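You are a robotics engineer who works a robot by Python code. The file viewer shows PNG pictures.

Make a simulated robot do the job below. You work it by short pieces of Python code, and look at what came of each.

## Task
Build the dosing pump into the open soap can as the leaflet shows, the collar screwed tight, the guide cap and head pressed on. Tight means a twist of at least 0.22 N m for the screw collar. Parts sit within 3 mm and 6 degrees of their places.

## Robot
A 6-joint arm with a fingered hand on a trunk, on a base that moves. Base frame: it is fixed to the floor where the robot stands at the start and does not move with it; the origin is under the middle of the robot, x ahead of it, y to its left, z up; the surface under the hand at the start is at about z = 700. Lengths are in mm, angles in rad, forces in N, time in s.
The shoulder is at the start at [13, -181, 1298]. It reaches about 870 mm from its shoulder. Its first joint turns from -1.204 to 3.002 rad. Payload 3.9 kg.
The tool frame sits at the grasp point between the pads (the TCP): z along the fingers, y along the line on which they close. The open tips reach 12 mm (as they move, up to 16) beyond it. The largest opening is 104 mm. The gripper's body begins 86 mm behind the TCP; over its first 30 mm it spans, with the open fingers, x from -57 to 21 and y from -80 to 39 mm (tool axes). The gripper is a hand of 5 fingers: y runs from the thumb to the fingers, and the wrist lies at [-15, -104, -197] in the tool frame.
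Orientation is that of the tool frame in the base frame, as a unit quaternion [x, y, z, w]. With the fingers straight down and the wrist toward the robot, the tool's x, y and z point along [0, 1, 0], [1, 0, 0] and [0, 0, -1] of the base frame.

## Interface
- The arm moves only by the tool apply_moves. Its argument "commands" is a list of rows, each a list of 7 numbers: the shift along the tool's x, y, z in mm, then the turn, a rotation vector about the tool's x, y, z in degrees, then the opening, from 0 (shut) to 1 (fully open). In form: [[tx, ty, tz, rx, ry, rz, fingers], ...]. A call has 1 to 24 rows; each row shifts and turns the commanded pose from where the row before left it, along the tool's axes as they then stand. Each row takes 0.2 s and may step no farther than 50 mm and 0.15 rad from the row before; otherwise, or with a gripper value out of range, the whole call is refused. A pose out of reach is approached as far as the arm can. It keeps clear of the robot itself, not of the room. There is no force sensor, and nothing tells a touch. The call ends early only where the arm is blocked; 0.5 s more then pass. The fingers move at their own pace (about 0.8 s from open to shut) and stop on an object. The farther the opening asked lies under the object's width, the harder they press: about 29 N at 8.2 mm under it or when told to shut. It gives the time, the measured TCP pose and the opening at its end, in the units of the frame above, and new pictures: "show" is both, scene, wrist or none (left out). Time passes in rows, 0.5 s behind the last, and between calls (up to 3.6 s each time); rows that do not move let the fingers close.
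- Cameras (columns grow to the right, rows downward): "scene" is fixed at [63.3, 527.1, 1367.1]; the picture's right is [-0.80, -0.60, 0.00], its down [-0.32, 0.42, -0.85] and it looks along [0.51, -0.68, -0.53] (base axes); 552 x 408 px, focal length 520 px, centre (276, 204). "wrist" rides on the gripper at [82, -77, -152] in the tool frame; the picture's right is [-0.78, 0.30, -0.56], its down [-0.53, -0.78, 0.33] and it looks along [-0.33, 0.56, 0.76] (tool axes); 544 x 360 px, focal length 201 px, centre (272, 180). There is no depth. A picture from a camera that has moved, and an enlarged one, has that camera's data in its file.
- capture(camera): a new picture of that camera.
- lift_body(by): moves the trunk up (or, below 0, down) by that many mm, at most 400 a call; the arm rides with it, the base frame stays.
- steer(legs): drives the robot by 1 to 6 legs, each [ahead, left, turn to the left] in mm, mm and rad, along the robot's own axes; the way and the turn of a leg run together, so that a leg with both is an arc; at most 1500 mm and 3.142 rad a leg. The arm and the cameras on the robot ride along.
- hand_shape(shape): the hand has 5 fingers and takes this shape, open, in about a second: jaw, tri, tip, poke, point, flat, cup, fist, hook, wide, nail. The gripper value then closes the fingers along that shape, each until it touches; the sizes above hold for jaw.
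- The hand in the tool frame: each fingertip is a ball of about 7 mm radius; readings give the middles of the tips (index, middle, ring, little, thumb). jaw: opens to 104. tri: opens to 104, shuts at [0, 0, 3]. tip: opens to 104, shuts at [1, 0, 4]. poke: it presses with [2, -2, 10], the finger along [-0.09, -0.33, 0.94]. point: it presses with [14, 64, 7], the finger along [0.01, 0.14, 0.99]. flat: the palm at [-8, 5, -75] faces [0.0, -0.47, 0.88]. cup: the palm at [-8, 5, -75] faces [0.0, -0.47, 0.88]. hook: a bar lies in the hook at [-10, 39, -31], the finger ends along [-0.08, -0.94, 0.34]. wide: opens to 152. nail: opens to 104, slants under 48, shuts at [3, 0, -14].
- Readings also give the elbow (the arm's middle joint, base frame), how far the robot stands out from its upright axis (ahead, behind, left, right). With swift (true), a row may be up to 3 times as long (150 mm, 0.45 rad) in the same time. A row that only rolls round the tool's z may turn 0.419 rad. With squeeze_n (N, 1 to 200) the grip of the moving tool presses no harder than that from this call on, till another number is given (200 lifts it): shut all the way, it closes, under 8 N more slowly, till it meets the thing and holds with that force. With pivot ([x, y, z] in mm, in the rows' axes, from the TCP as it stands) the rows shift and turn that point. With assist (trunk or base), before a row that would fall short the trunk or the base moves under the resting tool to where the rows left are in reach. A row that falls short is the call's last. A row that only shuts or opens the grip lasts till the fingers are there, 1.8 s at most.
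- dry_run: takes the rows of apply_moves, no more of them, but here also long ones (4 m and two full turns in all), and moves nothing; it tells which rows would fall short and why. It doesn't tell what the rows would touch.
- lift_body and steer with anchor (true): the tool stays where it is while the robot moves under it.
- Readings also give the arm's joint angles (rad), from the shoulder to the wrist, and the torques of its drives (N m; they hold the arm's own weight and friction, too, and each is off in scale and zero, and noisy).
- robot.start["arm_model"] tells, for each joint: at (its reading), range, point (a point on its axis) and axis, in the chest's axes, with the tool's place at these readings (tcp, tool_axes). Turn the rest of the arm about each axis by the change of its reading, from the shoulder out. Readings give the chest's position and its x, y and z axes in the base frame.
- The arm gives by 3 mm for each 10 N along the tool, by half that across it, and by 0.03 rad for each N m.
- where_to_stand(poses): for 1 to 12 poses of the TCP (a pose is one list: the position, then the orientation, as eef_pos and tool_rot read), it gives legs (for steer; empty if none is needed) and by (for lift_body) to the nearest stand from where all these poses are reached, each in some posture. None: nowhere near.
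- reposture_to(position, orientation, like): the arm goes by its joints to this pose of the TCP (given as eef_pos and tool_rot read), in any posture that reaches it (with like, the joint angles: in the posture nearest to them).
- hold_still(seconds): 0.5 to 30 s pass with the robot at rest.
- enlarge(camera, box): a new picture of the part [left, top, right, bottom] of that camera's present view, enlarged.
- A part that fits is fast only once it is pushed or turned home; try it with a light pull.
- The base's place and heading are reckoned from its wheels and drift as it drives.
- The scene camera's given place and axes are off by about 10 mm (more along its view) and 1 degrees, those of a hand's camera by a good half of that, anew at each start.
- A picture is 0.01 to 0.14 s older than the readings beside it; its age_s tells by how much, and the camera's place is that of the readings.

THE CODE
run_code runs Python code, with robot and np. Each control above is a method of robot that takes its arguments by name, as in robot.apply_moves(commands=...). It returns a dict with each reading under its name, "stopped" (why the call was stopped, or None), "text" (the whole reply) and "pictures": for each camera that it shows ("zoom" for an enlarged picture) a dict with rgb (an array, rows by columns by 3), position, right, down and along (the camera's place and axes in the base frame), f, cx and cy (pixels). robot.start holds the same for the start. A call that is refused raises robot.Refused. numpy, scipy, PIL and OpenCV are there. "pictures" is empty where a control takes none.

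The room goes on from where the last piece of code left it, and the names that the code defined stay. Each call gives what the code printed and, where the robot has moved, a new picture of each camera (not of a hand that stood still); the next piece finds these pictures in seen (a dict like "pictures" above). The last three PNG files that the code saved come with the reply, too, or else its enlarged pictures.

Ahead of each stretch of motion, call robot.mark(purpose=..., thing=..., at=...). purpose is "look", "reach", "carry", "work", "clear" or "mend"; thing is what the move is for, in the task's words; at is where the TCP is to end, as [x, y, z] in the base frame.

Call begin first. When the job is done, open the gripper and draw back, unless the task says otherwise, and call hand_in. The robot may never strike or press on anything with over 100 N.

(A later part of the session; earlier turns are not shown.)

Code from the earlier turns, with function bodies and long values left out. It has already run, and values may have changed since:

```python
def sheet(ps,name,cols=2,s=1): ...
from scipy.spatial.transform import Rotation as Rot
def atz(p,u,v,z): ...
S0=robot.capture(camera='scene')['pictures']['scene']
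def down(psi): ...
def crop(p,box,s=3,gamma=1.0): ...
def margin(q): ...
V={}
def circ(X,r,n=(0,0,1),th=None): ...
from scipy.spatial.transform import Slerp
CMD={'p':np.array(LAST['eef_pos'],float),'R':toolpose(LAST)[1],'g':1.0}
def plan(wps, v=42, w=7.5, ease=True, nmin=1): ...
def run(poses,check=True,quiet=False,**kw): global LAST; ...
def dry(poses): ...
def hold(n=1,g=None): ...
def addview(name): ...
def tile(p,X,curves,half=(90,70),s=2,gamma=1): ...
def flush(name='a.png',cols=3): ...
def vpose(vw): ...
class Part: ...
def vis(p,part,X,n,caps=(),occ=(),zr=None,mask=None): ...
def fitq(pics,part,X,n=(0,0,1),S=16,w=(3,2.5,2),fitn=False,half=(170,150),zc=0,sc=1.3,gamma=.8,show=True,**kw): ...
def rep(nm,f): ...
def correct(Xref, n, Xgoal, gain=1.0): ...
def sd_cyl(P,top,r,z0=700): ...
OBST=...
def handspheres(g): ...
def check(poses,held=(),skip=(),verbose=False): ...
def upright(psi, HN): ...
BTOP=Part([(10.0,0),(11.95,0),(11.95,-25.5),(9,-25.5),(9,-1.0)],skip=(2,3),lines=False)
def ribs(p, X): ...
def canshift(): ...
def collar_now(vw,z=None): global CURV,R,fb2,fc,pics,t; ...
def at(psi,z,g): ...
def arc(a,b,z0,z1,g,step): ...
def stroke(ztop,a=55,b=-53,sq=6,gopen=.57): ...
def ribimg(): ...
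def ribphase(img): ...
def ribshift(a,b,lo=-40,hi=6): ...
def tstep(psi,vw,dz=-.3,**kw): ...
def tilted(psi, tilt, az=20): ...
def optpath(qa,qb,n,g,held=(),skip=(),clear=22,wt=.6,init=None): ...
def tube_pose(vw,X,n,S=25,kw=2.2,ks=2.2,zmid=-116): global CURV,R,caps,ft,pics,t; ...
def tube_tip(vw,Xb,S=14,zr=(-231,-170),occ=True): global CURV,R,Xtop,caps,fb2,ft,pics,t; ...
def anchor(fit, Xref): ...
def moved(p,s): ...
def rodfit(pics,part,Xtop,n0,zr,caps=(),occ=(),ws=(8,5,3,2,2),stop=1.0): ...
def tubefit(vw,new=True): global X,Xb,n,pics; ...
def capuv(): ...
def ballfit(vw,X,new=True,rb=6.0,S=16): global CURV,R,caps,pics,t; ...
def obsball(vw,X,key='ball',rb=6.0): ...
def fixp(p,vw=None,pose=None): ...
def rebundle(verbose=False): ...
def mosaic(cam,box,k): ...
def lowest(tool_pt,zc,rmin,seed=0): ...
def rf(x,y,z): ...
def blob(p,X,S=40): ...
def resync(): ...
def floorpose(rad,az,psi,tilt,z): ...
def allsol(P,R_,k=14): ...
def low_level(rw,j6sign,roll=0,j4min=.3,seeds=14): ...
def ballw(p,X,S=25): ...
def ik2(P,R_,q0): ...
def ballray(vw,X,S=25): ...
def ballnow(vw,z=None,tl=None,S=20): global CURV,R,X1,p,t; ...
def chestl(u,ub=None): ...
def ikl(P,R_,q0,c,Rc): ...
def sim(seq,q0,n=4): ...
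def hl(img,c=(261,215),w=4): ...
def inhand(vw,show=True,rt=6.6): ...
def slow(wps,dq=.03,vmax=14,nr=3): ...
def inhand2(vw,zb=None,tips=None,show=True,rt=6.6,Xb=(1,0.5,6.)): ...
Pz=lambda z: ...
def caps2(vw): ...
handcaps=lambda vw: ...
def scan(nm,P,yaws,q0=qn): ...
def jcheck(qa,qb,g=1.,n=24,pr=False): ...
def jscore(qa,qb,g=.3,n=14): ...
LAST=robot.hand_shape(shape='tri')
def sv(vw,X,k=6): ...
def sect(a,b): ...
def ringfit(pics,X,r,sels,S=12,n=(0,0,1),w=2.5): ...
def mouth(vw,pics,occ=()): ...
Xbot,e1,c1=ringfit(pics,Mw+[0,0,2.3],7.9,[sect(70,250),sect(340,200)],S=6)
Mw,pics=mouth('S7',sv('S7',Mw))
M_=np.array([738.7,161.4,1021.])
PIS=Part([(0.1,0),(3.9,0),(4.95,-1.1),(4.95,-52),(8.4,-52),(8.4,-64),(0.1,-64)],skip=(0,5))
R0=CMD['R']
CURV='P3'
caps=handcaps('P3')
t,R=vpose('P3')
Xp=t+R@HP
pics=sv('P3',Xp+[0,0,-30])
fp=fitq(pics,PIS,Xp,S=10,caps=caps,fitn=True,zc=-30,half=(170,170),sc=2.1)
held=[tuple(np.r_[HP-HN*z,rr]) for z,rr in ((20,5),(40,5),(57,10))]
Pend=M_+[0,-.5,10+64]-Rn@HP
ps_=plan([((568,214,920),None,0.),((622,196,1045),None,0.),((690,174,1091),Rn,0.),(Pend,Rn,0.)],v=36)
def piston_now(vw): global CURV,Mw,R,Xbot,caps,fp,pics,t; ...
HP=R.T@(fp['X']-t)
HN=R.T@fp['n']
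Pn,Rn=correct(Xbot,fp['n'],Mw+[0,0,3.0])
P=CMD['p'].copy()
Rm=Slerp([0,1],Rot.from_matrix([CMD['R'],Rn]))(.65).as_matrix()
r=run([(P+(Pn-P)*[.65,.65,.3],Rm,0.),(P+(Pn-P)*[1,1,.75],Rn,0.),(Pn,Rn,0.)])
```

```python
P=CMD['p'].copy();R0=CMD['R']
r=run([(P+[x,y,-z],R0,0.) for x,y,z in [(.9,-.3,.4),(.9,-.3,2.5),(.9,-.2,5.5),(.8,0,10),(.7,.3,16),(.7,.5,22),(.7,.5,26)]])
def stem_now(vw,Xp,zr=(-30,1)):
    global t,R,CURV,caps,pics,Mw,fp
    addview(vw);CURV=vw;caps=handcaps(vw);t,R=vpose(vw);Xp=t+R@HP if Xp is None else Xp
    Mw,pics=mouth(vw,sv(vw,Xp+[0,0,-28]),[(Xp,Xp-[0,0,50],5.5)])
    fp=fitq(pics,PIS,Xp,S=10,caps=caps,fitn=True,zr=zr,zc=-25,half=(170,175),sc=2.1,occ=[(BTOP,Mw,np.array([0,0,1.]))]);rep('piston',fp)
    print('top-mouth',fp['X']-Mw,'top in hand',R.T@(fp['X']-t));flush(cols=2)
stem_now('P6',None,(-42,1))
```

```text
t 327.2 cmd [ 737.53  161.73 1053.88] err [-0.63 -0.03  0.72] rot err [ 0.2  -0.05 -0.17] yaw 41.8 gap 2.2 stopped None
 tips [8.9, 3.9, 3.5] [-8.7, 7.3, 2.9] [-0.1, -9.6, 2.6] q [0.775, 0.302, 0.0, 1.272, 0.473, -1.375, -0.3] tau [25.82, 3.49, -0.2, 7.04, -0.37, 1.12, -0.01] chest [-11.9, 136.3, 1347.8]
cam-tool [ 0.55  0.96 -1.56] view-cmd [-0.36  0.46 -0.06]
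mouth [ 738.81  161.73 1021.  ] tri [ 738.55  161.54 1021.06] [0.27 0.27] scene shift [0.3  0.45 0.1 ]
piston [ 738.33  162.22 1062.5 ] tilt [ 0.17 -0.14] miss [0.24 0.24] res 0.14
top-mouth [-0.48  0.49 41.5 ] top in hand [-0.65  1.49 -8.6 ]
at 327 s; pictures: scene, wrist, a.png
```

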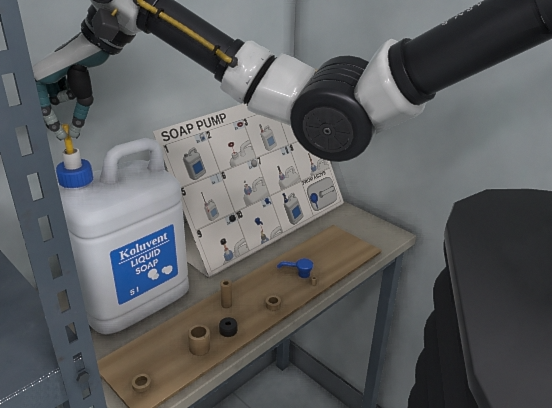

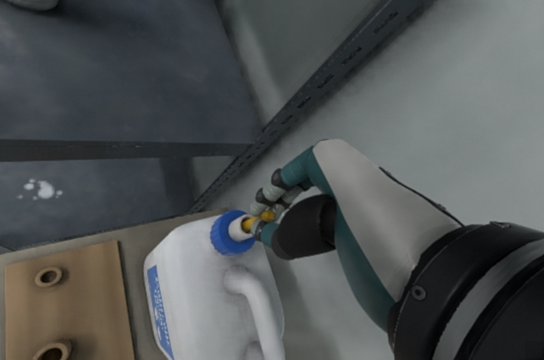

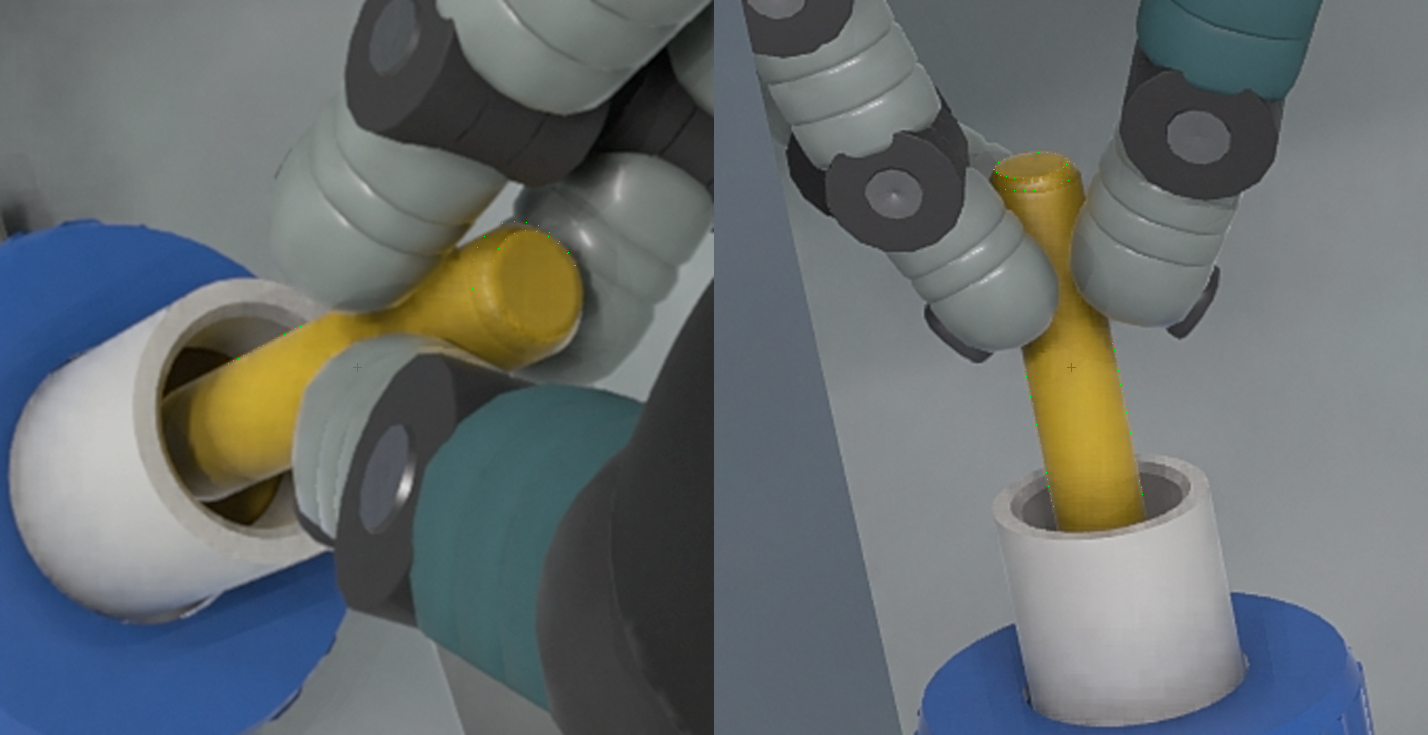

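```python
P=CMD['p'].copy();R0=CMD['R']
r=run([(P+[.3,-.3,-2.5],R0,0.),(P+[.4,-.4,-5],R0,0.)],quiet=True)
robot.mark(purpose='clear',thing='piston',at=[float(x) for x in CMD['p']])
r=run(hold(1,.26))
stem_now('P7',Mw+[0,0,35],(-36,1))
```

```text
t 329.3 cmd [ 737.93  161.33 1048.88] err [-1.03 -0.23 -0.58] rot err [ 0.31 -0.1  -0.17] yaw 41.8 gap 27.3 stopped None
 tips [9.0, 20.4, 3.9] [-8.2, 20.6, 4.0] [0.3, -21.5, 2.2] q [0.766, 0.3, 0.0, 1.265, 0.473, -1.361, -0.305] tau [25.94, 3.07, -0.01, 7.07, -0.37, 1.06, 0.01] chest [-11.9, 136.3, 1347.8]
cam-tool [-0.09  0.43 -0.59] view-cmd [-1.08 -0.01 -0.88]
mouth [ 738.36  161.18 1021.  ] tri [ 738.46  161.24 1020.95] [0.08 0.08] scene shift [-0.09 -0.15 -0.01]
piston [ 738.41  161.8  1055.23] tilt [0.18 0.23] miss [0.17 0.17] res 0.22
top-mouth [ 0.05  0.62 34.23] top in hand [-0.59  2.   -7.11]
at 329 s; pictures: scene, wrist, a.png
```

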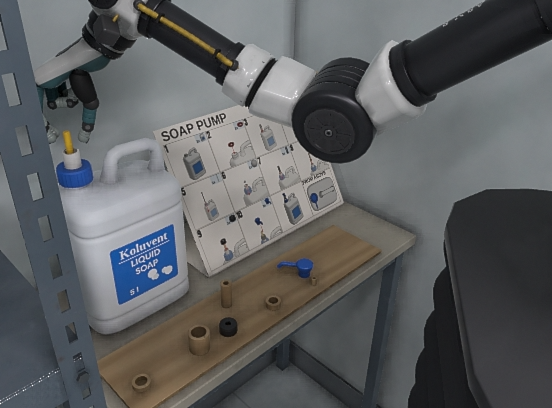

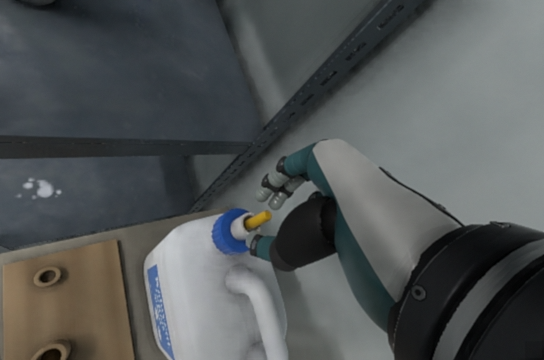

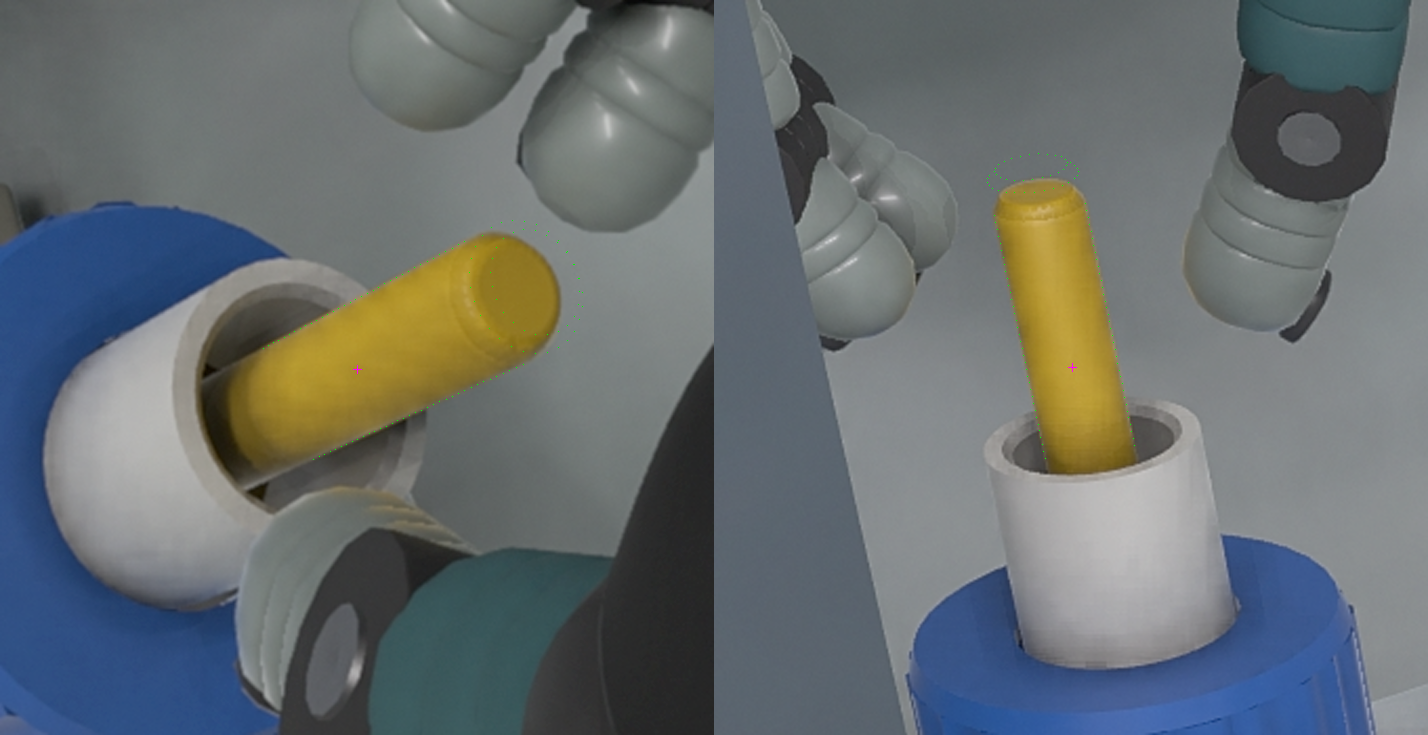

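```python
fp=fitq(pics,PIS,Mw+[0,.5,31],S=0,caps=caps,fitn=True,zr=(-33,1),show=False,occ=[(BTOP,Mw,np.array([0,0,1.]))]);rep('piston',fp);STEM=fp['X']-Mw;print(STEM)
M_=np.array([738.5,161.5,1021.])
OBST['piston']=lambda P:sd_cyl(P,M_+[0,0,31],5,1000)
OBST['tubestand']=lambda P:sd_cyl(P,np.array([580,5.3,757.]),10);OBST['bodystand']=lambda P:sd_cyl(P,np.array([543.4,110.8,742.]),17)
Xg=np.array([533.6,52.,723.5])
for y in range(-20,61,10):
    S=handspheres(.46);C=Xg+[0,0,-3.5]+S[:,:3]@down(y).T
    print(y,{k:round((OBST[k](C)-S[:,3]).min()) for k in('tubestand','bodystand','springstand','can')})
```

```text
piston [ 738.78  161.69 1051.9 ] tilt [0.16 0.2 ] miss [0.03 0.03] res 0.23
[ 0.42  0.51 30.9 ]
-20 {'tubestand': 3, 'bodystand': 35, 'springstand': 49, 'can': 59}
-10 {'tubestand': 10, 'bodystand': 36, 'springstand': 53, 'can': 59}
0 {'tubestand': 6, 'bodystand': 30, 'springstand': 55, 'can': 59}
10 {'tubestand': 1, 'bodystand': 24, 'springstand': 58, 'can': 59}
20 {'tubestand': -2, 'bodystand': 18, 'springstand': 62, 'can': 59}
30 {'tubestand': 0, 'bodystand': 11, 'springstand': 60, 'can': 55}
40 {'tubestand': 5, 'bodystand': 4, 'springstand': 55, 'can': 52}
50 {'tubestand': 6, 'bodystand': -2, 'springstand': 51, 'can': 51}
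60 {'tubestand': 9, 'bodystand': -7, 'springstand': 48, 'can': 51}
at 329 s; pictures: none, as the robot has not moved
```

```python
YG=-8;Pg=Xg+[0,0,26]-down(YG)@[.3,-.5,0]
ps_=plan([(CMD['p']+[0,0,20],None,.32),((700,142,1072),34,.4),((618,96,1000),18,.46),((548,60,860),0,.46),(Pg+[1,0,30],YG,.46),(Pg,YG,.46)],v=44,w=7)
ps_=[(CMD['p']+[0,0,8],CMD['R'],.29)]+ps_[1:] if np.linalg.norm((ps_[0][0]-CMD['p'])[:2])>1.5 else ps_
check(ps_,skip=('guide',));print([np.round(a[0]) for a in ps_[:4]]);r=dry(ps_)
assert 'every row' in r['text']
```

```text
13 rows; unreachable 0 margin [ 0.45 91.68] max dq 0.18 {'can': (17, 5), 'neck': (36, 0), 'table': (32, 12), 'tubestand': (14, 12), 'piston': (9, 1), 'bodystand': (35, 12)}
[array([ 738.,  161., 1068.]), array([ 714.,  149., 1072.]), array([ 683.,  133., 1067.]), array([ 653.,  115., 1042.])]
13 rows; dry: every row is in reach
fingertips at the last pose, as now bent (base frame): [[556.0, 57.0, 745.0], [553.0, 41.0, 745.0], [523.0, 28.0, 805.0], [521.0, 16.0, 811.0], [512.0, 54.0, 746.0]]
at 329 s; pictures: scene, wrist
```

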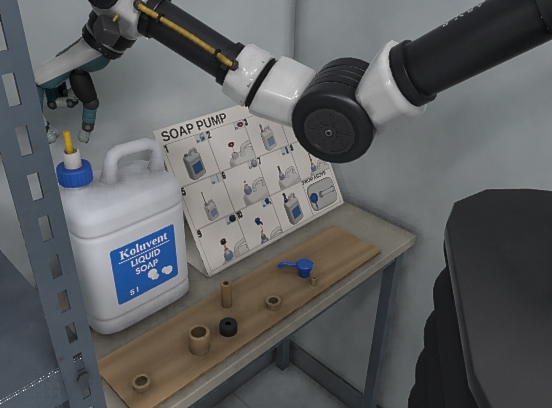

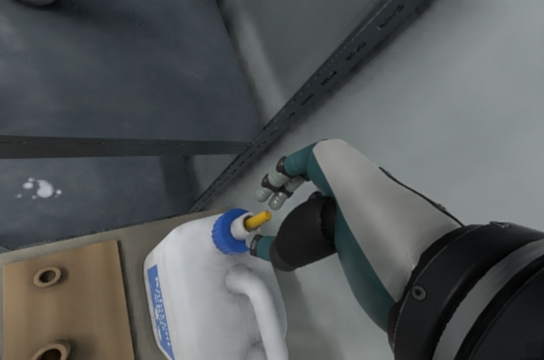

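```python
_c=dict(CMD);first=[(CMD['p']+[0,0,12],CMD['R'],.3)];CMD.update(p=first[0][0],g=.3)
rest=plan([(CMD['p']+[-5,-3,22],None,.34),((690,137,1082),32,.4),((606,90,1005),16,.46),((546,59,860),0,.46),(Pg+[1,0,30],YG,.46),(Pg,YG,.46)],v=44,w=7);CMD.update(_c)
ps_=first+rest;check(ps_,skip=('guide',))
robot.mark(purpose='reach',thing='guide cap',at=[float(Pg[0]),float(Pg[1]),720.])
r=run(ps_)
addview('G1');CURV='G1';caps=handcaps('G1');t,R=vpose('G1');SSH=np.array([0,3.,0])
GC=Part([(5.3,0),(14.7,0),(16,-1.3),(16,-16),(12,-16),(12,-4),(5.3,-4)],skip=(4,5,6))
pics=sv('G1',Xg+[0,0,-5])
fg=fitq(pics,GC,Xg,S=12,caps=caps,zc=-5,half=(150,140),sc=2.4,gamma=.6);rep('guide',fg);Xg1=atz(pics[0],*fg['uv'][0],723.5);print(R.T@(fg['X']-t),R.T@(Xg1-t))
flush(cols=2)
```

```text
14 rows; unreachable 0 margin [ 0.41 91.68] max dq 0.16 {'can': (25, 7), 'neck': (28, 0), 'table': (32, 13), 'tubestand': (14, 13), 'piston': (10, 0), 'bodystand': (35, 13)}
t 333.3 cmd [534.05  51.63 749.5 ] err [ 1.05 -0.63  0.4 ] rot err [0.09 0.08 0.3 ] yaw -7.7 gap 47.2 stopped None
 tips [8.8, 30.8, 3.6] [-8.3, 31.0, 3.8] [-0.6, -32.2, 2.8] q [-0.033, 0.119, 0.0, 1.379, -0.353, -0.852, 0.829] tau [11.04, 2.45, -0.14, 6.52, -0.77, 0.6, -0.02] chest [-14.9, 135.0, 1347.2]
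cam-tool [ 1.96  0.15 -0.11] view-cmd [ 2.03 -0.56  0.34]
guide [533.74  51.38 722.25] tilt [0. 0.] miss [0.51 0.51] res 0.17
[-0.07 -2.33 27.6 ] [-0.02 -3.02 26.35]
at 333 s; pictures: scene, wrist, a.png
```

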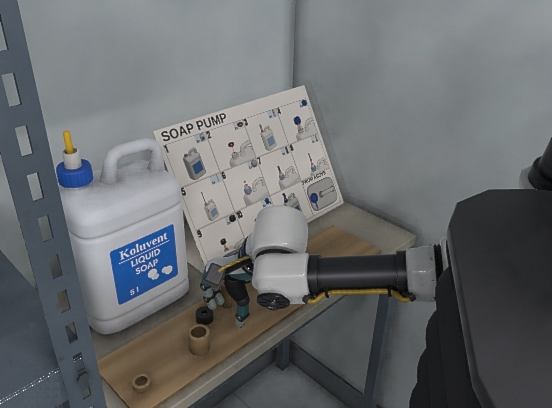

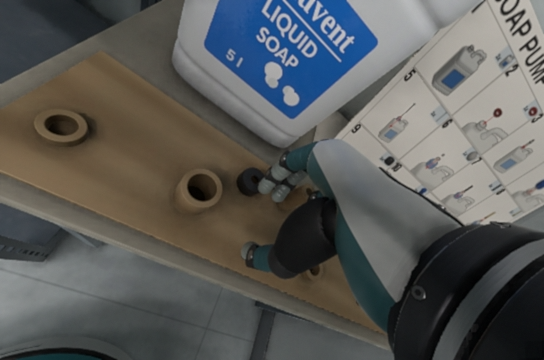

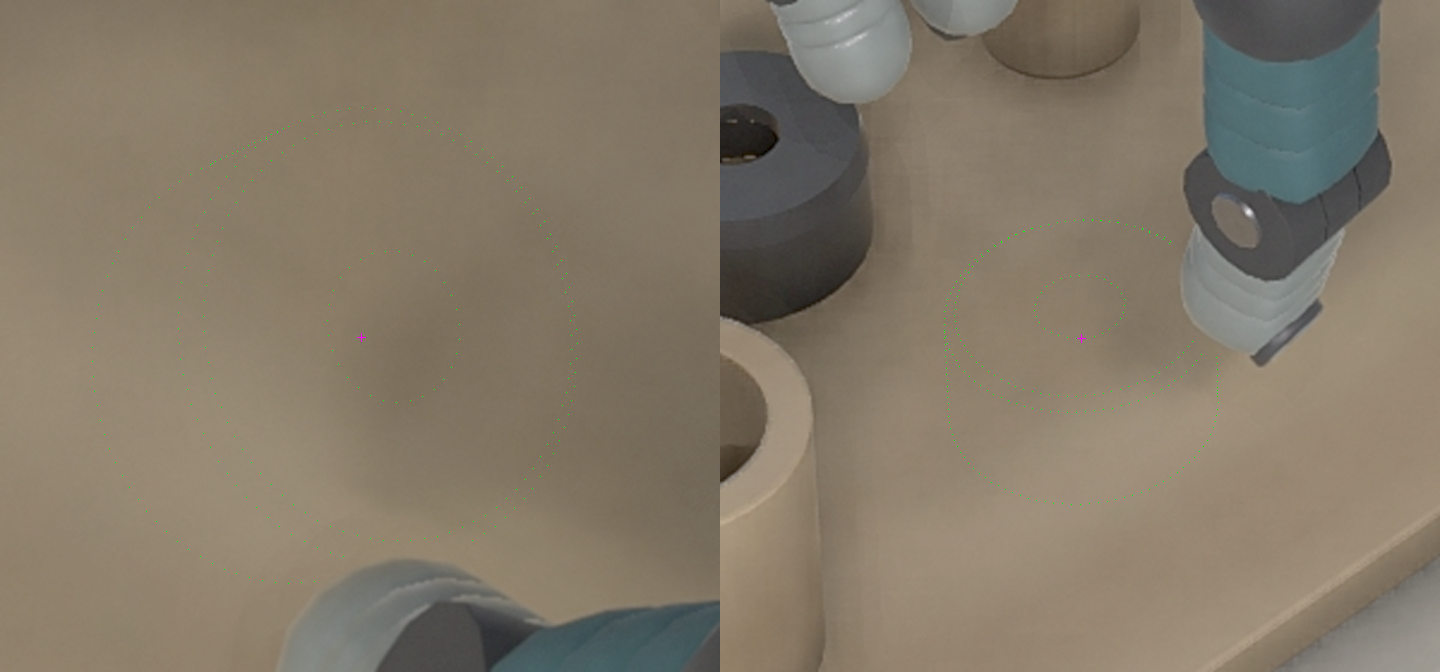

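```python
pw=fixp(V['G1']['w'],'G1');X0=atz(pw,250.5,181,723.5);print(X0)
pics=sv('G1',X0+[0,0,-5])
fg=fitq(pics,GC,X0,S=24,caps=caps,fitn=True,zc=-5,half=(150,140),sc=2.4,gamma=.6);rep('guide',fg);print(atz(pics[0],*fg['uv'][0],723.5),atz(pics[1],*fg['uv'][1],723.5))
flush(cols=2)
sheet([crop(S0,(90,220,420,408),3,.9),crop(seen['scene'],(90,220,420,408),3,.9)],'b.png',2)
canshift()
```

```text
[580.15  63.78 723.5 ]
guide [582.06  60.51 727.64] tilt [-0.02  0.88] miss [0.07 0.07] res 0.4
[584.68  58.76 723.5 ] [585.37  57.39 723.5 ]
can shift px (handle, label L, label R) [(0, 0, 0.93), (0, 0, 1.0), (0, 0, 1.0)]
at 333 s; pictures: a.png, b.png
```

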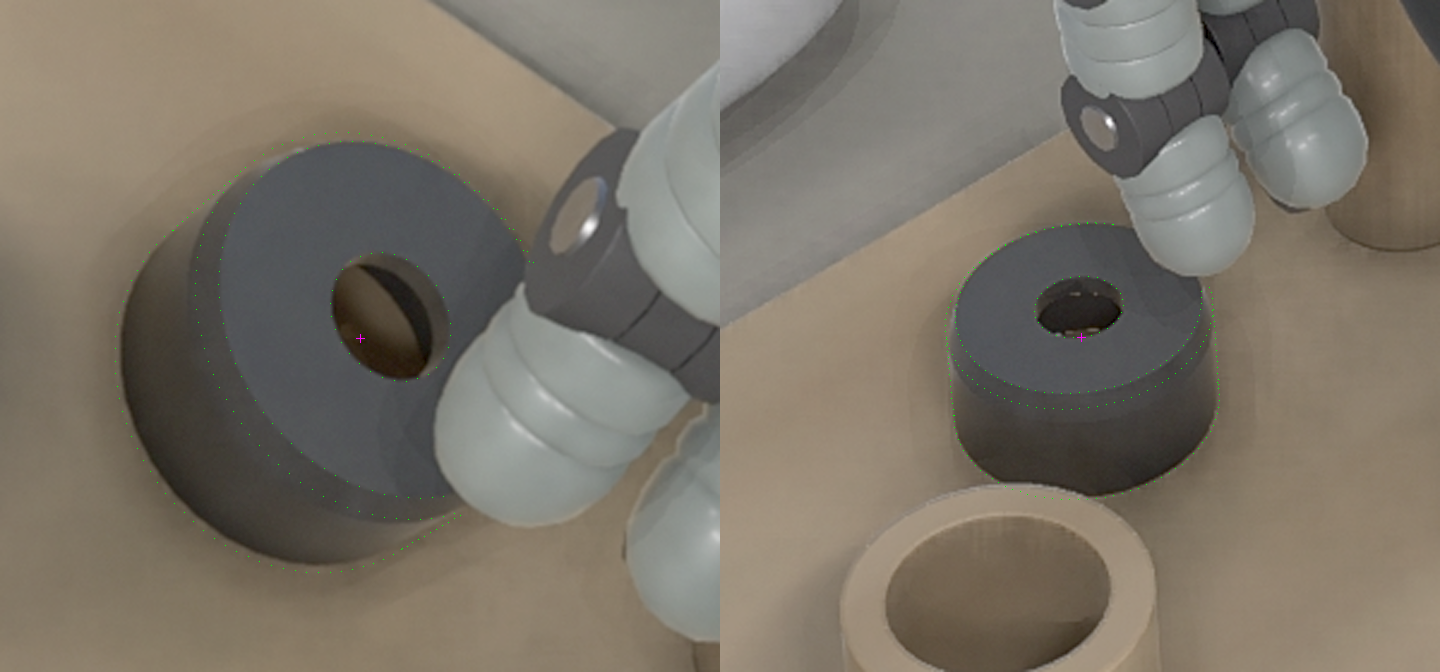

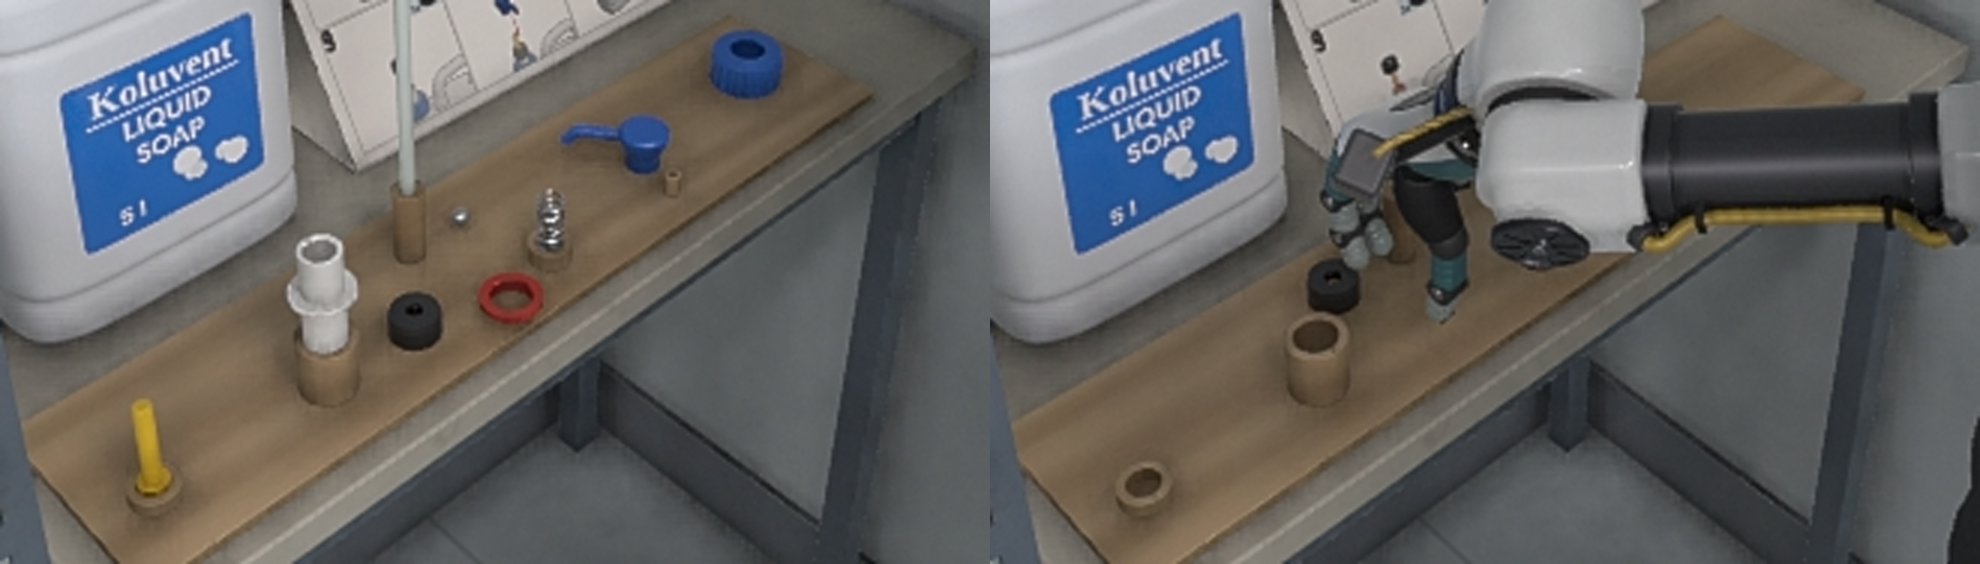

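```python
GC=Part([(5.3,0),(14.5,0),(15.7,-2.6),(15.7,-16),(12,-16),(12,-4),(5.3,-4)],skip=(4,5,6))
fg=fitq(pics,GC,[584.9,58.3,723.5],S=5,caps=caps,zc=-5,half=(150,140),sc=2.0,gamma=.6);rep('guide',fg);Xg=atz(pics[0],*fg['uv'][0],723.5);print(Xg,atz(pics[1],*fg['uv'][1],723.5))
OBST['guide']=lambda P:sd_cyl(P,Xg,16)
for y in range(-90,101,10):
    S=handspheres(.43);C=Xg+[0,0,-3.5]+S[:,:3]@down(y).T;qq,e=ik2(Xg+[0,0,-3.5],down(y),LAST['joint angles'])
    print(y,{k:(round((OBST[k](C)-S[:,3]).min()),tuple(S[(OBST[k](C)-S[:,3]).argmin()].round().astype(int).tolist())) for k in('tubestand','bodystand','can')},round(e,1),np.round(margin(qq),2))
# the can's front face in the wrist picture
for uv in [(172,62),(230,105),(288,146)]: print(atz(pw,*uv,707))
flush(cols=2)
```

```text
guide [581.83  60.84 727.71] tilt [0. 0.] miss [0.15 0.15] res 0.52
[584.55  59.1  723.5 ] [585.1   57.65 723.5 ]
-90 {'tubestand': (-10, (-9, 45, -35, 10)), 'bodystand': (17, (0, -33, -20, 11)), 'can': (-45, (90, -88, -170, 36))} 13.6 [0.04 0.  ]
-80 {'tubestand': (-12, (-9, 45, -35, 10)), 'bodystand': (13, (0, -33, -20, 11)), 'can': (-26, (90, -88, -170, 36))} 3.9 [0.03 0.  ]
-70 {'tubestand': (-6, (-9, 45, -35, 10)), 'bodystand': (9, (0, -33, -20, 11)), 'can': (-6, (90, -88, -170, 36))} 0.0 [ 0.35 33.57]
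-60 {'tubestand': (0, (-25, 25, -36, 10)), 'bodystand': (6, (0, -33, -20, 11)), 'can': (16, (90, -88, -170, 36))} 0.0 [ 0.44 54.47]
-50 {'tubestand': (-1, (-25, 25, -36, 10)), 'bodystand': (6, (0, -33, -20, 11)), 'can': (16, (9, 45, -35, 10))} 0.0 [ 0.45 67.54]
-40 {'tubestand': (-4, (-45, 20, -45, 12)), 'bodystand': (7, (0, -33, -20, 11)), 'can': (13, (9, 45, -35, 10))} 0.0 [ 0.46 75.05]
-30 {'tubestand': (-4, (-45, 20, -45, 12)), 'bodystand': (10, (0, -33, -20, 11)), 'can': (11, (9, 45, -35, 10))} 0.0 [ 0.48 77.37]
-20 {'tubestand': (-4, (-45, 20, -45, 12)), 'bodystand': (14, (0, -33, -20, 11)), 'can': (10, (9, 45, -35, 10))} 0.0 [ 0.5 76.1]
-10 {'tubestand': (-1, (-45, 20, -45, 12)), 'bodystand': (19, (0, -33, -20, 11)), 'can': (11, (9, 45, -35, 10))} 0.0 [ 0.53 74.11]
0 {'tubestand': (1, (-45, 0, -48, 10)), 'bodystand': (24, (0, -33, -20, 11)), 'can': (10, (-9, 45, -35, 10))} 0.0 [ 0.56 74.09]
10 {'tubestand': (2, (-45, 0, -48, 10)), 'bodystand': (30, (0, -33, -20, 11)), 'can': (10, (-9, 45, -35, 10))} 0.0 [ 0.59 76.57]
20 {'tubestand': (7, (-45, 0, -48, 10)), 'bodystand': (36, (0, -33, -20, 11)), 'can': (10, (-42, 22, -85, 17))} 0.0 [ 0.63 77.83]
30 {'tubestand': (14, (-45, 0, -48, 10)), 'bodystand': (41, (0, -33, -20, 11)), 'can': (6, (-42, 22, -85, 17))} 0.0 [ 0.67 75.72]
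40 {'tubestand': (17, (0, -34, -45, 13)), 'bodystand': (39, (9, 29, 4, 7)), 'can': (3, (-42, 22, -85, 17))} 0.0 [ 0.71 72.26]
50 {'tubestand': (11, (0, -34, -45, 13)), 'bodystand': (34, (9, 29, 4, 7)), 'can': (2, (-42, 22, -85, 17))} 0.0 [ 0.74 67.75]
60 {'tubestand': (6, (0, -34, -45, 13)), 'bodystand': (29, (9, 39, -12, 9)), 'can': (2, (-42, 22, -85, 17))} 0.0 [ 0.77 60.11]
70 {'tubestand': (2, (0, -34, -45, 13)), 'bodystand': (22, (9, 39, -12, 9)), 'can': (4, (-42, 22, -85, 17))} 0.0 [ 0.77 46.38]
80 {'tubestand': (0, (0, -34, -45, 13)), 'bodystand': (15, (9, 39, -12, 9)), 'can': (4, (-42, -8, -105, 20))} 0.0 [ 0.51 19.36]
90 {'tubestand': (0, (0, -34, -45, 13)), 'bodystand': (8, (9, 39, -12, 9)), 'can': (3, (-15, -75, -160, 45))} 8.0 [0.32 0.  ]
100 {'tubestand': (2, (0, -34, -45, 13)), 'bodystand': (3, (9, 39, -12, 9)), 'can': (-10, (-15, -75, -160, 45))} 17.5 [0.32 0.  ]
[689.14 193.8  707.  ]
[681.   114.27 707.  ]
[674.22  13.68 707.  ]
at 333 s; pictures: a.png
```

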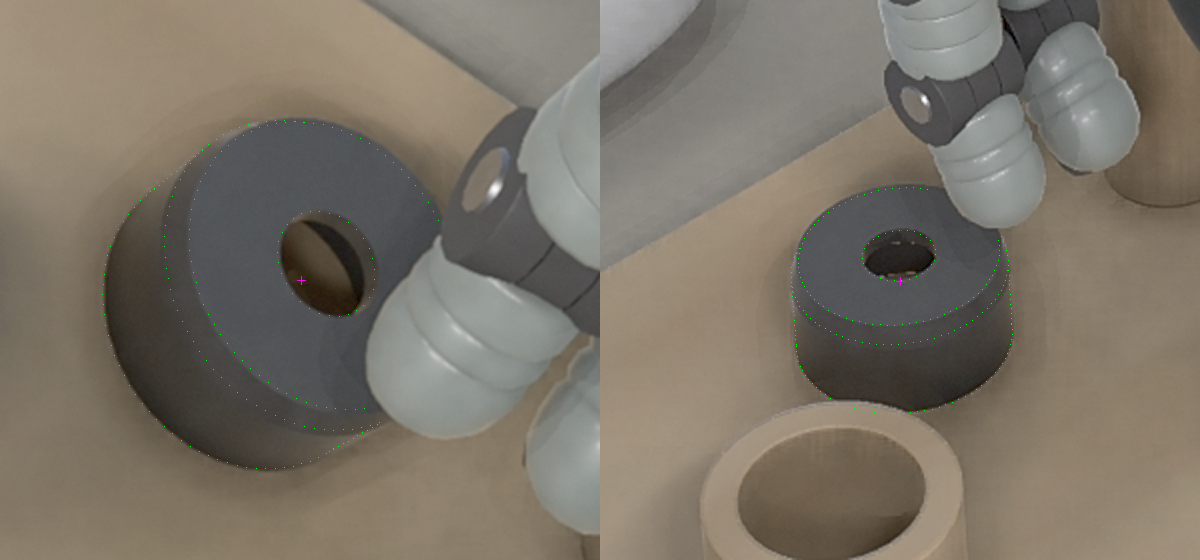

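```python
YG=25;Xg=np.array([584.8,58.4,723.5]);Pg=Xg+[0,0,22]-down(YG)@[.3,-.5,0]
ps_=plan([((556,60,764),8,.44),(Pg+[-3,1,12],24,.43),(Pg,YG,.43)],v=24,w=6.5);check(ps_)
robot.mark(purpose='reach',thing='guide cap',at=[float(Pg[0]),float(Pg[1]),720.])
r=run(ps_)
addview('G2');CURV='G2';caps=handcaps('G2');t,R=vpose('G2')
pics=sv('G2',Xg+[0,0,3])
fg=fitq(pics,GC,Xg,S=16,caps=caps,show=False);rep('guide',fg);Xg=atz(pics[0],*fg['uv'][0],723.5);print(R.T@(fg['X']-t),R.T@(Xg-t));sh=anchor(fg,Xg);print(sh[1])
for p,s in zip(pics,sh):
    p=moved(p,s);tile(p,Xg+[0,0,3],[vis(p,GC,Xg,np.array([0,0,1.]))[1]]+[circ(t+R@x,6.6,t+R@x-p['position']) for x in np.array(LAST['fingertips'])[[0,1,4]]],(200,175),1.8,.7)
flush(cols=2)
```

```text
8 rows; unreachable 0 margin [ 0.53 87.15] max dq 0.16 {'can': (7, 7), 'table': (28, 7), 'tubestand': (18, 0), 'bodystand': (33, 1), 'guide': (15, 7)}
t 335.2 cmd [585.38  58.34 745.5 ] err [1.92 1.96 0.7 ] rot err [ 0.16  0.04 -0.25] yaw 24.7 gap 44.4 stopped None
 tips [9.0, 28.8, 4.3] [-8.2, 29.8, 4.1] [0.3, -30.4, 3.4] q [0.106, 0.262, 0.0, 1.26, 0.284, -0.733, -0.033] tau [13.15, 3.45, 0.02, 7.22, -0.7, 1.11, 0.06] chest [-13.7, 135.2, 1347.4]
cam-tool [-0.5  -0.83 -1.17] view-cmd [1.67 1.54 0.11]
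guide [583.11  59.71 726.46] tilt [0. 0.] miss [0.34 0.34] res 0.66
[ 1.43 -3.66 19.16] [ 0.12 -2.08 22.12]
[ 0.44  1.29 -0.6 ]
at 335 s; pictures: scene, wrist, a.png
```

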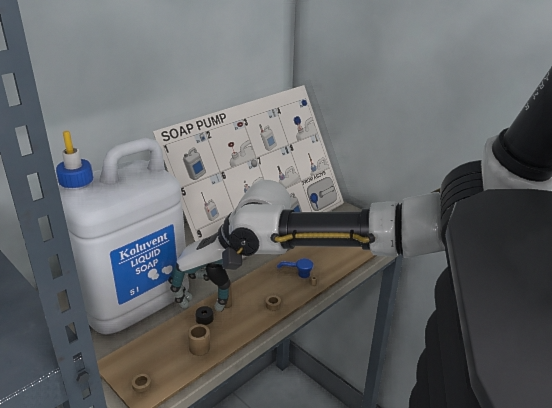

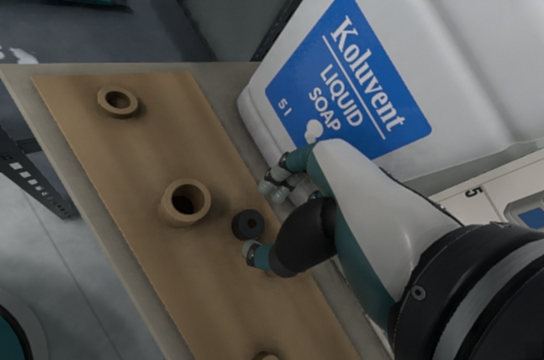

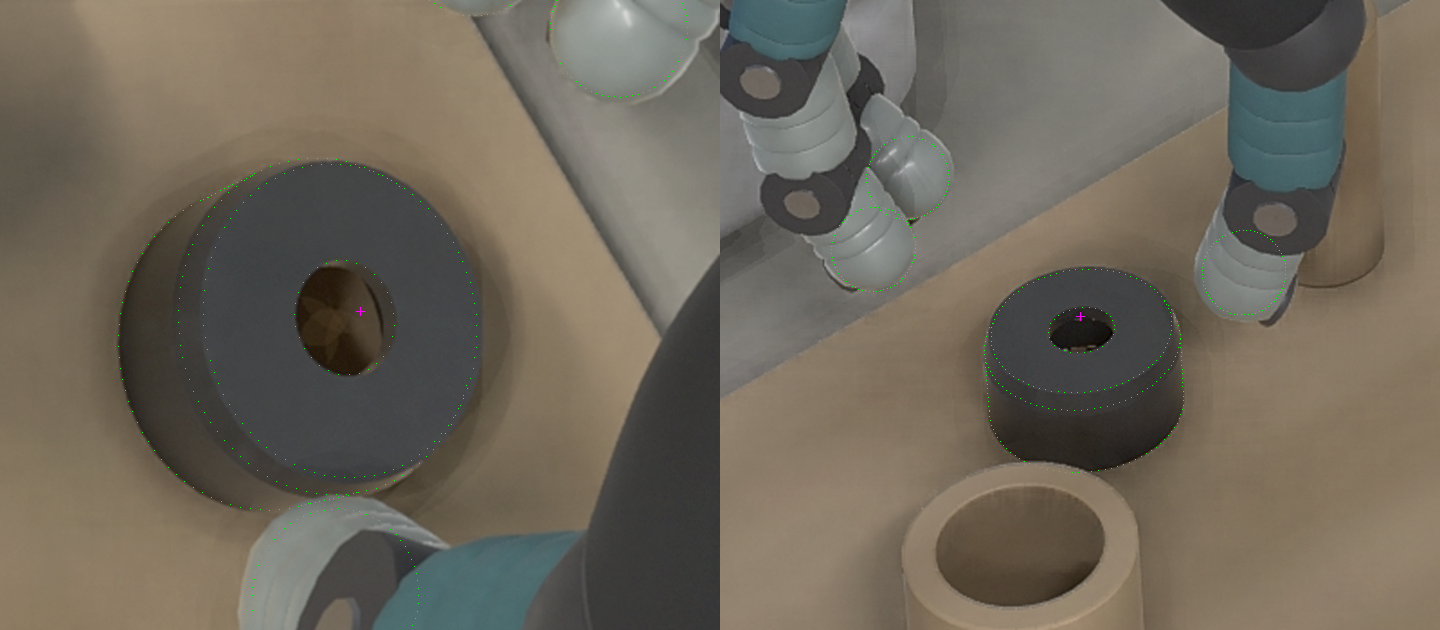

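```python
P=CMD['p'].copy();R0=CMD['R'];dl=R0@[-.1,-1.5,0];dz=np.array([0,0,-25.2])
r=run([(P+dl*a+dz*u,R0,g) for a,u,g in [(.8,.3,.43),(1,.65,.43),(1,.9,.39),(1,1,.39),(1,1,0.)]],squeeze_n=12)
P=CMD['p'].copy()
if not r['stopped'] and 20<r['finger_gap']<36:
    robot.mark(purpose='carry',thing='guide cap',at=[738.,161.,1072.])
    r=run([(P+[0,0,d],R0,0.) for d in (2,8,20,36)])
addview('G3');CURV='G3';caps=handcaps('G3');t,R=vpose('G3');HG=np.array([.2,-.6,-3.2]);SSH=np.array([.4,4.3,-.6])
pics=sv('G3',t+R@HG+[0,0,-5])
fg=fitq(pics,GC,t+R@HG,S=10,caps=caps,fitn=True,zc=-5,half=(170,150),sc=2.1,gamma=.6);rep('guide',fg);print(R.T@(fg['X']-t))
flush(cols=2)
```

```text
t 337.4 cmd [584.06  57.61 720.3 ] err [2.24 0.29 0.1 ] rot err [ 0.06  0.1  -0.25] yaw 24.7 gap 26.0 stopped None
 tips [9.3, 20.3, 3.5] [-9.0, 20.0, 4.4] [0.0, -20.3, 2.5] q [0.138, 0.246, 0.0, 1.141, 0.298, -0.648, -0.073] tau [13.77, 3.87, -0.09, 6.37, -0.58, 1.08, 0.01] chest [-13.8, 135.2, 1347.4]
t 338.7 cmd [584.06  57.61 756.3 ] err [ 1.74  2.39 -0.6 ] rot err [ 0.16  0.04 -0.25] yaw 24.7 gap 25.9 stopped None
 tips [9.3, 20.3, 3.5] [-8.6, 20.4, 2.9] [0.0, -20.3, 2.5] q [0.094, 0.267, 0.0, 1.306, 0.279, -0.763, -0.016] tau [13.98, 4.19, -0.05, 6.61, -0.55, 0.85, 0.04] chest [-14.0, 135.1, 1347.4]
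cam-tool [ 0.51 -0.27 -0.01] view-cmd [ 1.99  2.25 -0.6 ]
guide [586.86  61.2  758.9 ] tilt [-1.76  2.81] miss [0.28 0.28] res 0.42
[ 0.89  1.29 -3.2 ]
at 339 s; pictures: scene, wrist, a.png
```

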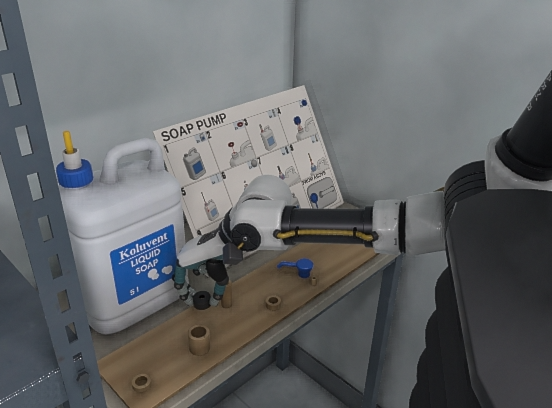

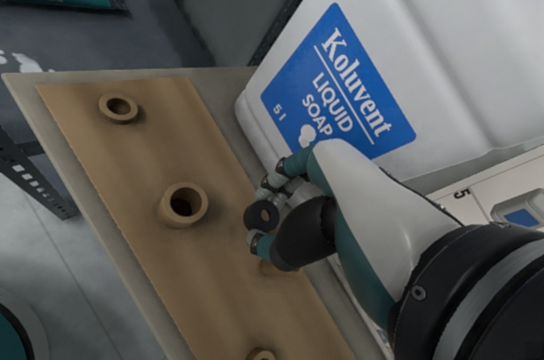

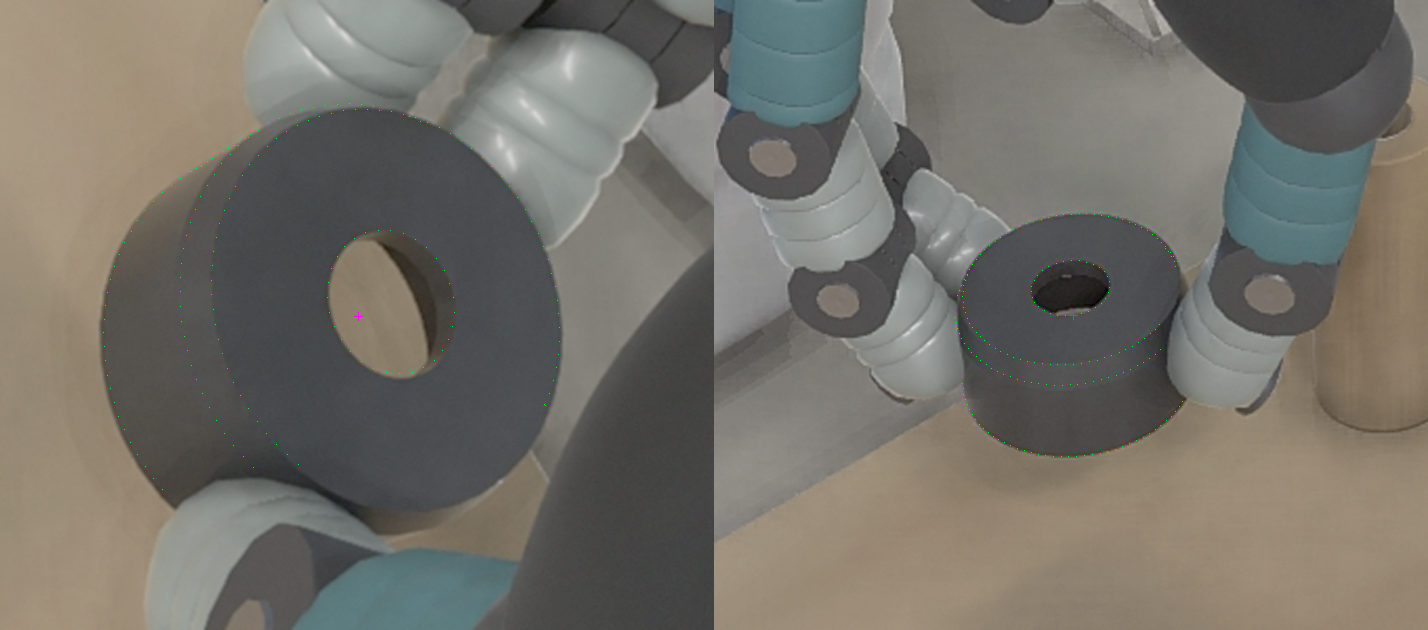

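```python
HG=R.T@(fg['X']-t);HN=R.T@fg['n'];held=[tuple(np.r_[HG-HN*8+[a,b,0],9]) for a,b in ((8,0),(-8,0),(0,8),(0,-8))]
Rn=upright(40,HN);Pend=M_+[0,-.5,31+7+16]-Rn@HG
ps_=plan([((574,66,850),None,0.),((602,96,1005),None,0.),((682,138,1078),Rn,0.),(Pend,Rn,0.)],v=38);check(ps_,held=held,skip=('guide',));r=dry(ps_)
assert 'every row' in r['text']
r=run(ps_)
def cap_now(vw,X=None,n0=None,S=12,stemfit=True):
    global t,R,CURV,caps,pics,Mw,fg,fs
    addview(vw);CURV=vw;caps=handcaps(vw);t,R=vpose(vw);X=t+R@HG if X is None else X;n0=R@HN if n0 is None else n0
    pics=sv(vw,(X+M_)/2);UP=np.array([0,0,1.])
    fb=fitq(pics,BTOP,M_,S=12,caps=caps,occ=[(GC,X,n0),(PIS,M_+STEM,UP)],show=False)
    Mw=atz(pics[0],*fb['uv'][0],1021.);sh=anchor(fb,Mw);pics=[moved(p,s) for p,s in zip(pics,sh)];print('mouth',Mw,'tri',fb['X'],'scene shift',sh[1])
    fg=fitq(pics,GC,X,n0,S=S,caps=caps,fitn=True,show=False);rep('guide',fg)
    print('top-mouth',fg['X']-Mw,'hole bottom-mouth',fg['X']-4*fg['n']-Mw,'in hand',R.T@(fg['X']-t))
    for p in pics: tile(p,(X+M_)/2,[vis(p,GC,fg['X'],fg['n'],caps=caps)[1],vis(p,BTOP,Mw,UP)[1],vis(p,PIS,Mw+STEM,UP,zr=(-30,1))[1]],(175,178),2.1,.7)
    flush(cols=2)
SSH=np.array([0,5.,-.6]);cap_now('G4')
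```

```text
13 rows; unreachable 0 margin [ 0.4  87.81] max dq 0.2 {'can': (11, 0), 'neck': (36, 12), 'tubestand': (30, 0), 'piston': (6, 12), 'bodystand': (38, 0)}
13 rows; dry: every row is in reach
fingertips at the last pose, as now bent (base frame): [[747.0, 180.0, 1068.0], [758.0, 167.0, 1068.0], [752.0, 134.0, 1135.0], [760.0, 125.0, 1139.0], [722.0, 147.0, 1069.0]]
t 342.5 cmd [ 737.94  159.63 1071.76] err [ 1.66  0.67 -2.56] rot err [-0.1   0.23 -0.05] yaw 40.0 gap 25.0 stopped None
 tips [9.0, 19.1, 3.6] [-8.7, 19.6, 3.4] [0.0, -20.3, 2.5] q [0.873, 0.293, 0.0, 1.171, 0.454, -1.461, -0.265] tau [26.88, 2.76, -0.27, 7.1, -0.28, 0.84, 0.08] chest [-11.5, 135.2, 1346.7]
cam-tool [-0.47  0.05  0.2 ] view-cmd [ 1.42  0.7  -2.46]
mouth [ 738.32  160.82 1021.  ] tri [ 738.59  161.01 1020.81] scene shift [-0.24 -0.48  0.05]
guide [ 739.27  161.59 1073.99] tilt [0.86 0.05] miss [0.03 0.03] res 0.25
top-mouth [ 0.95  0.77 52.99] hole bottom-mouth [ 0.89  0.77 48.99] in hand [ 1.31  0.69 -4.63]
at 342 s; pictures: scene, wrist, a.png
```

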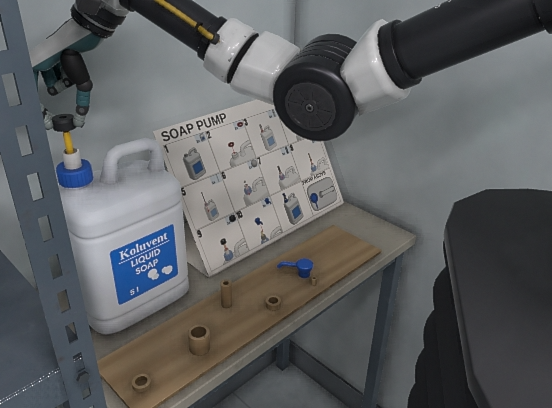

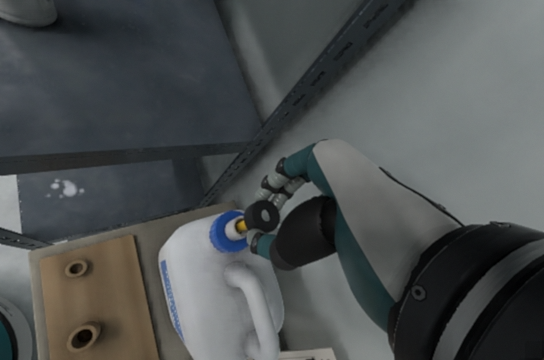

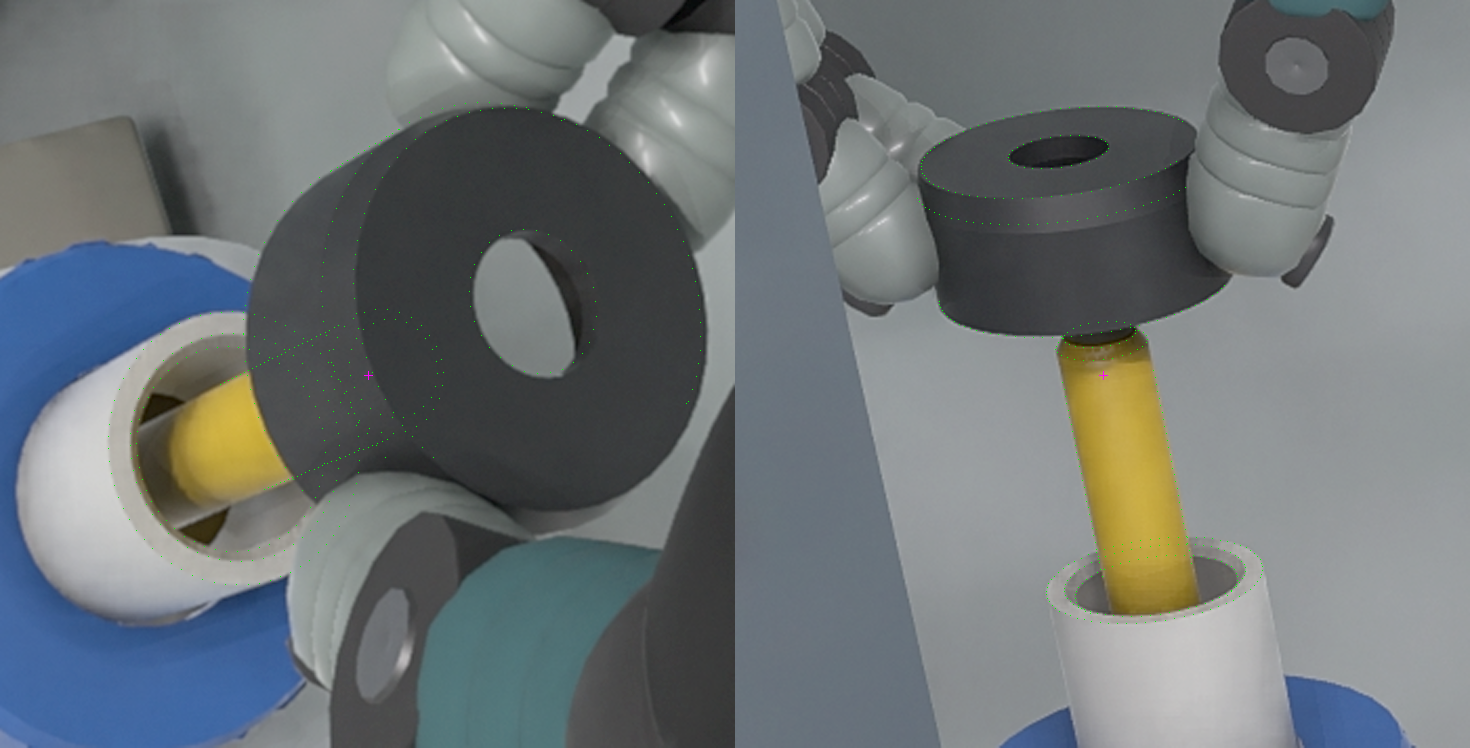

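```python
HG=R.T@(fg['X']-t);HN=R.T@fg['n']
Pn,Rn=correct(fg['X'],fg['n'],Mw+[.4,.5,36.5],gain=.8);P=CMD['p'].copy()
r=run([(P+(Pn-P)*[a,a,b],Rn,0.) for a,b in [(.7,.25),(1,.6),(1,.87),(1,1)]])
cap_now('G5',S=8)
```

```text
t 343.6 cmd [ 737.45  159.36 1055.27] err [ 0.15 -0.26 -1.27] rot err [-0.22  0.2  -0.17] yaw 39.8 gap 25.0 stopped None
 tips [9.0, 19.1, 3.6] [-8.7, 19.6, 3.4] [0.0, -20.3, 2.5] q [0.838, 0.293, 0.0, 1.182, 0.454, -1.428, -0.272] tau [26.74, 2.6, -0.09, 7.03, -0.42, 0.94, 0.1] chest [-11.6, 135.1, 1346.7]
cam-tool [-1.77  1.72 -0.2 ] view-cmd [-0.73  0.6  -1.38]
mouth [ 737.64  161.46 1021.  ] tri [ 737.6   161.61 1021.33] scene shift [-0.24 -0.18 -0.29]
guide [ 737.07  161.09 1058.36] tilt [0.19 0.12] miss [0.05 0.05] res 0.26
top-mouth [-0.58 -0.37 37.36] hole bottom-mouth [-0.59 -0.38 33.36] in hand [ 0.89  0.99 -4.42]
at 344 s; pictures: scene, wrist, a.png
```

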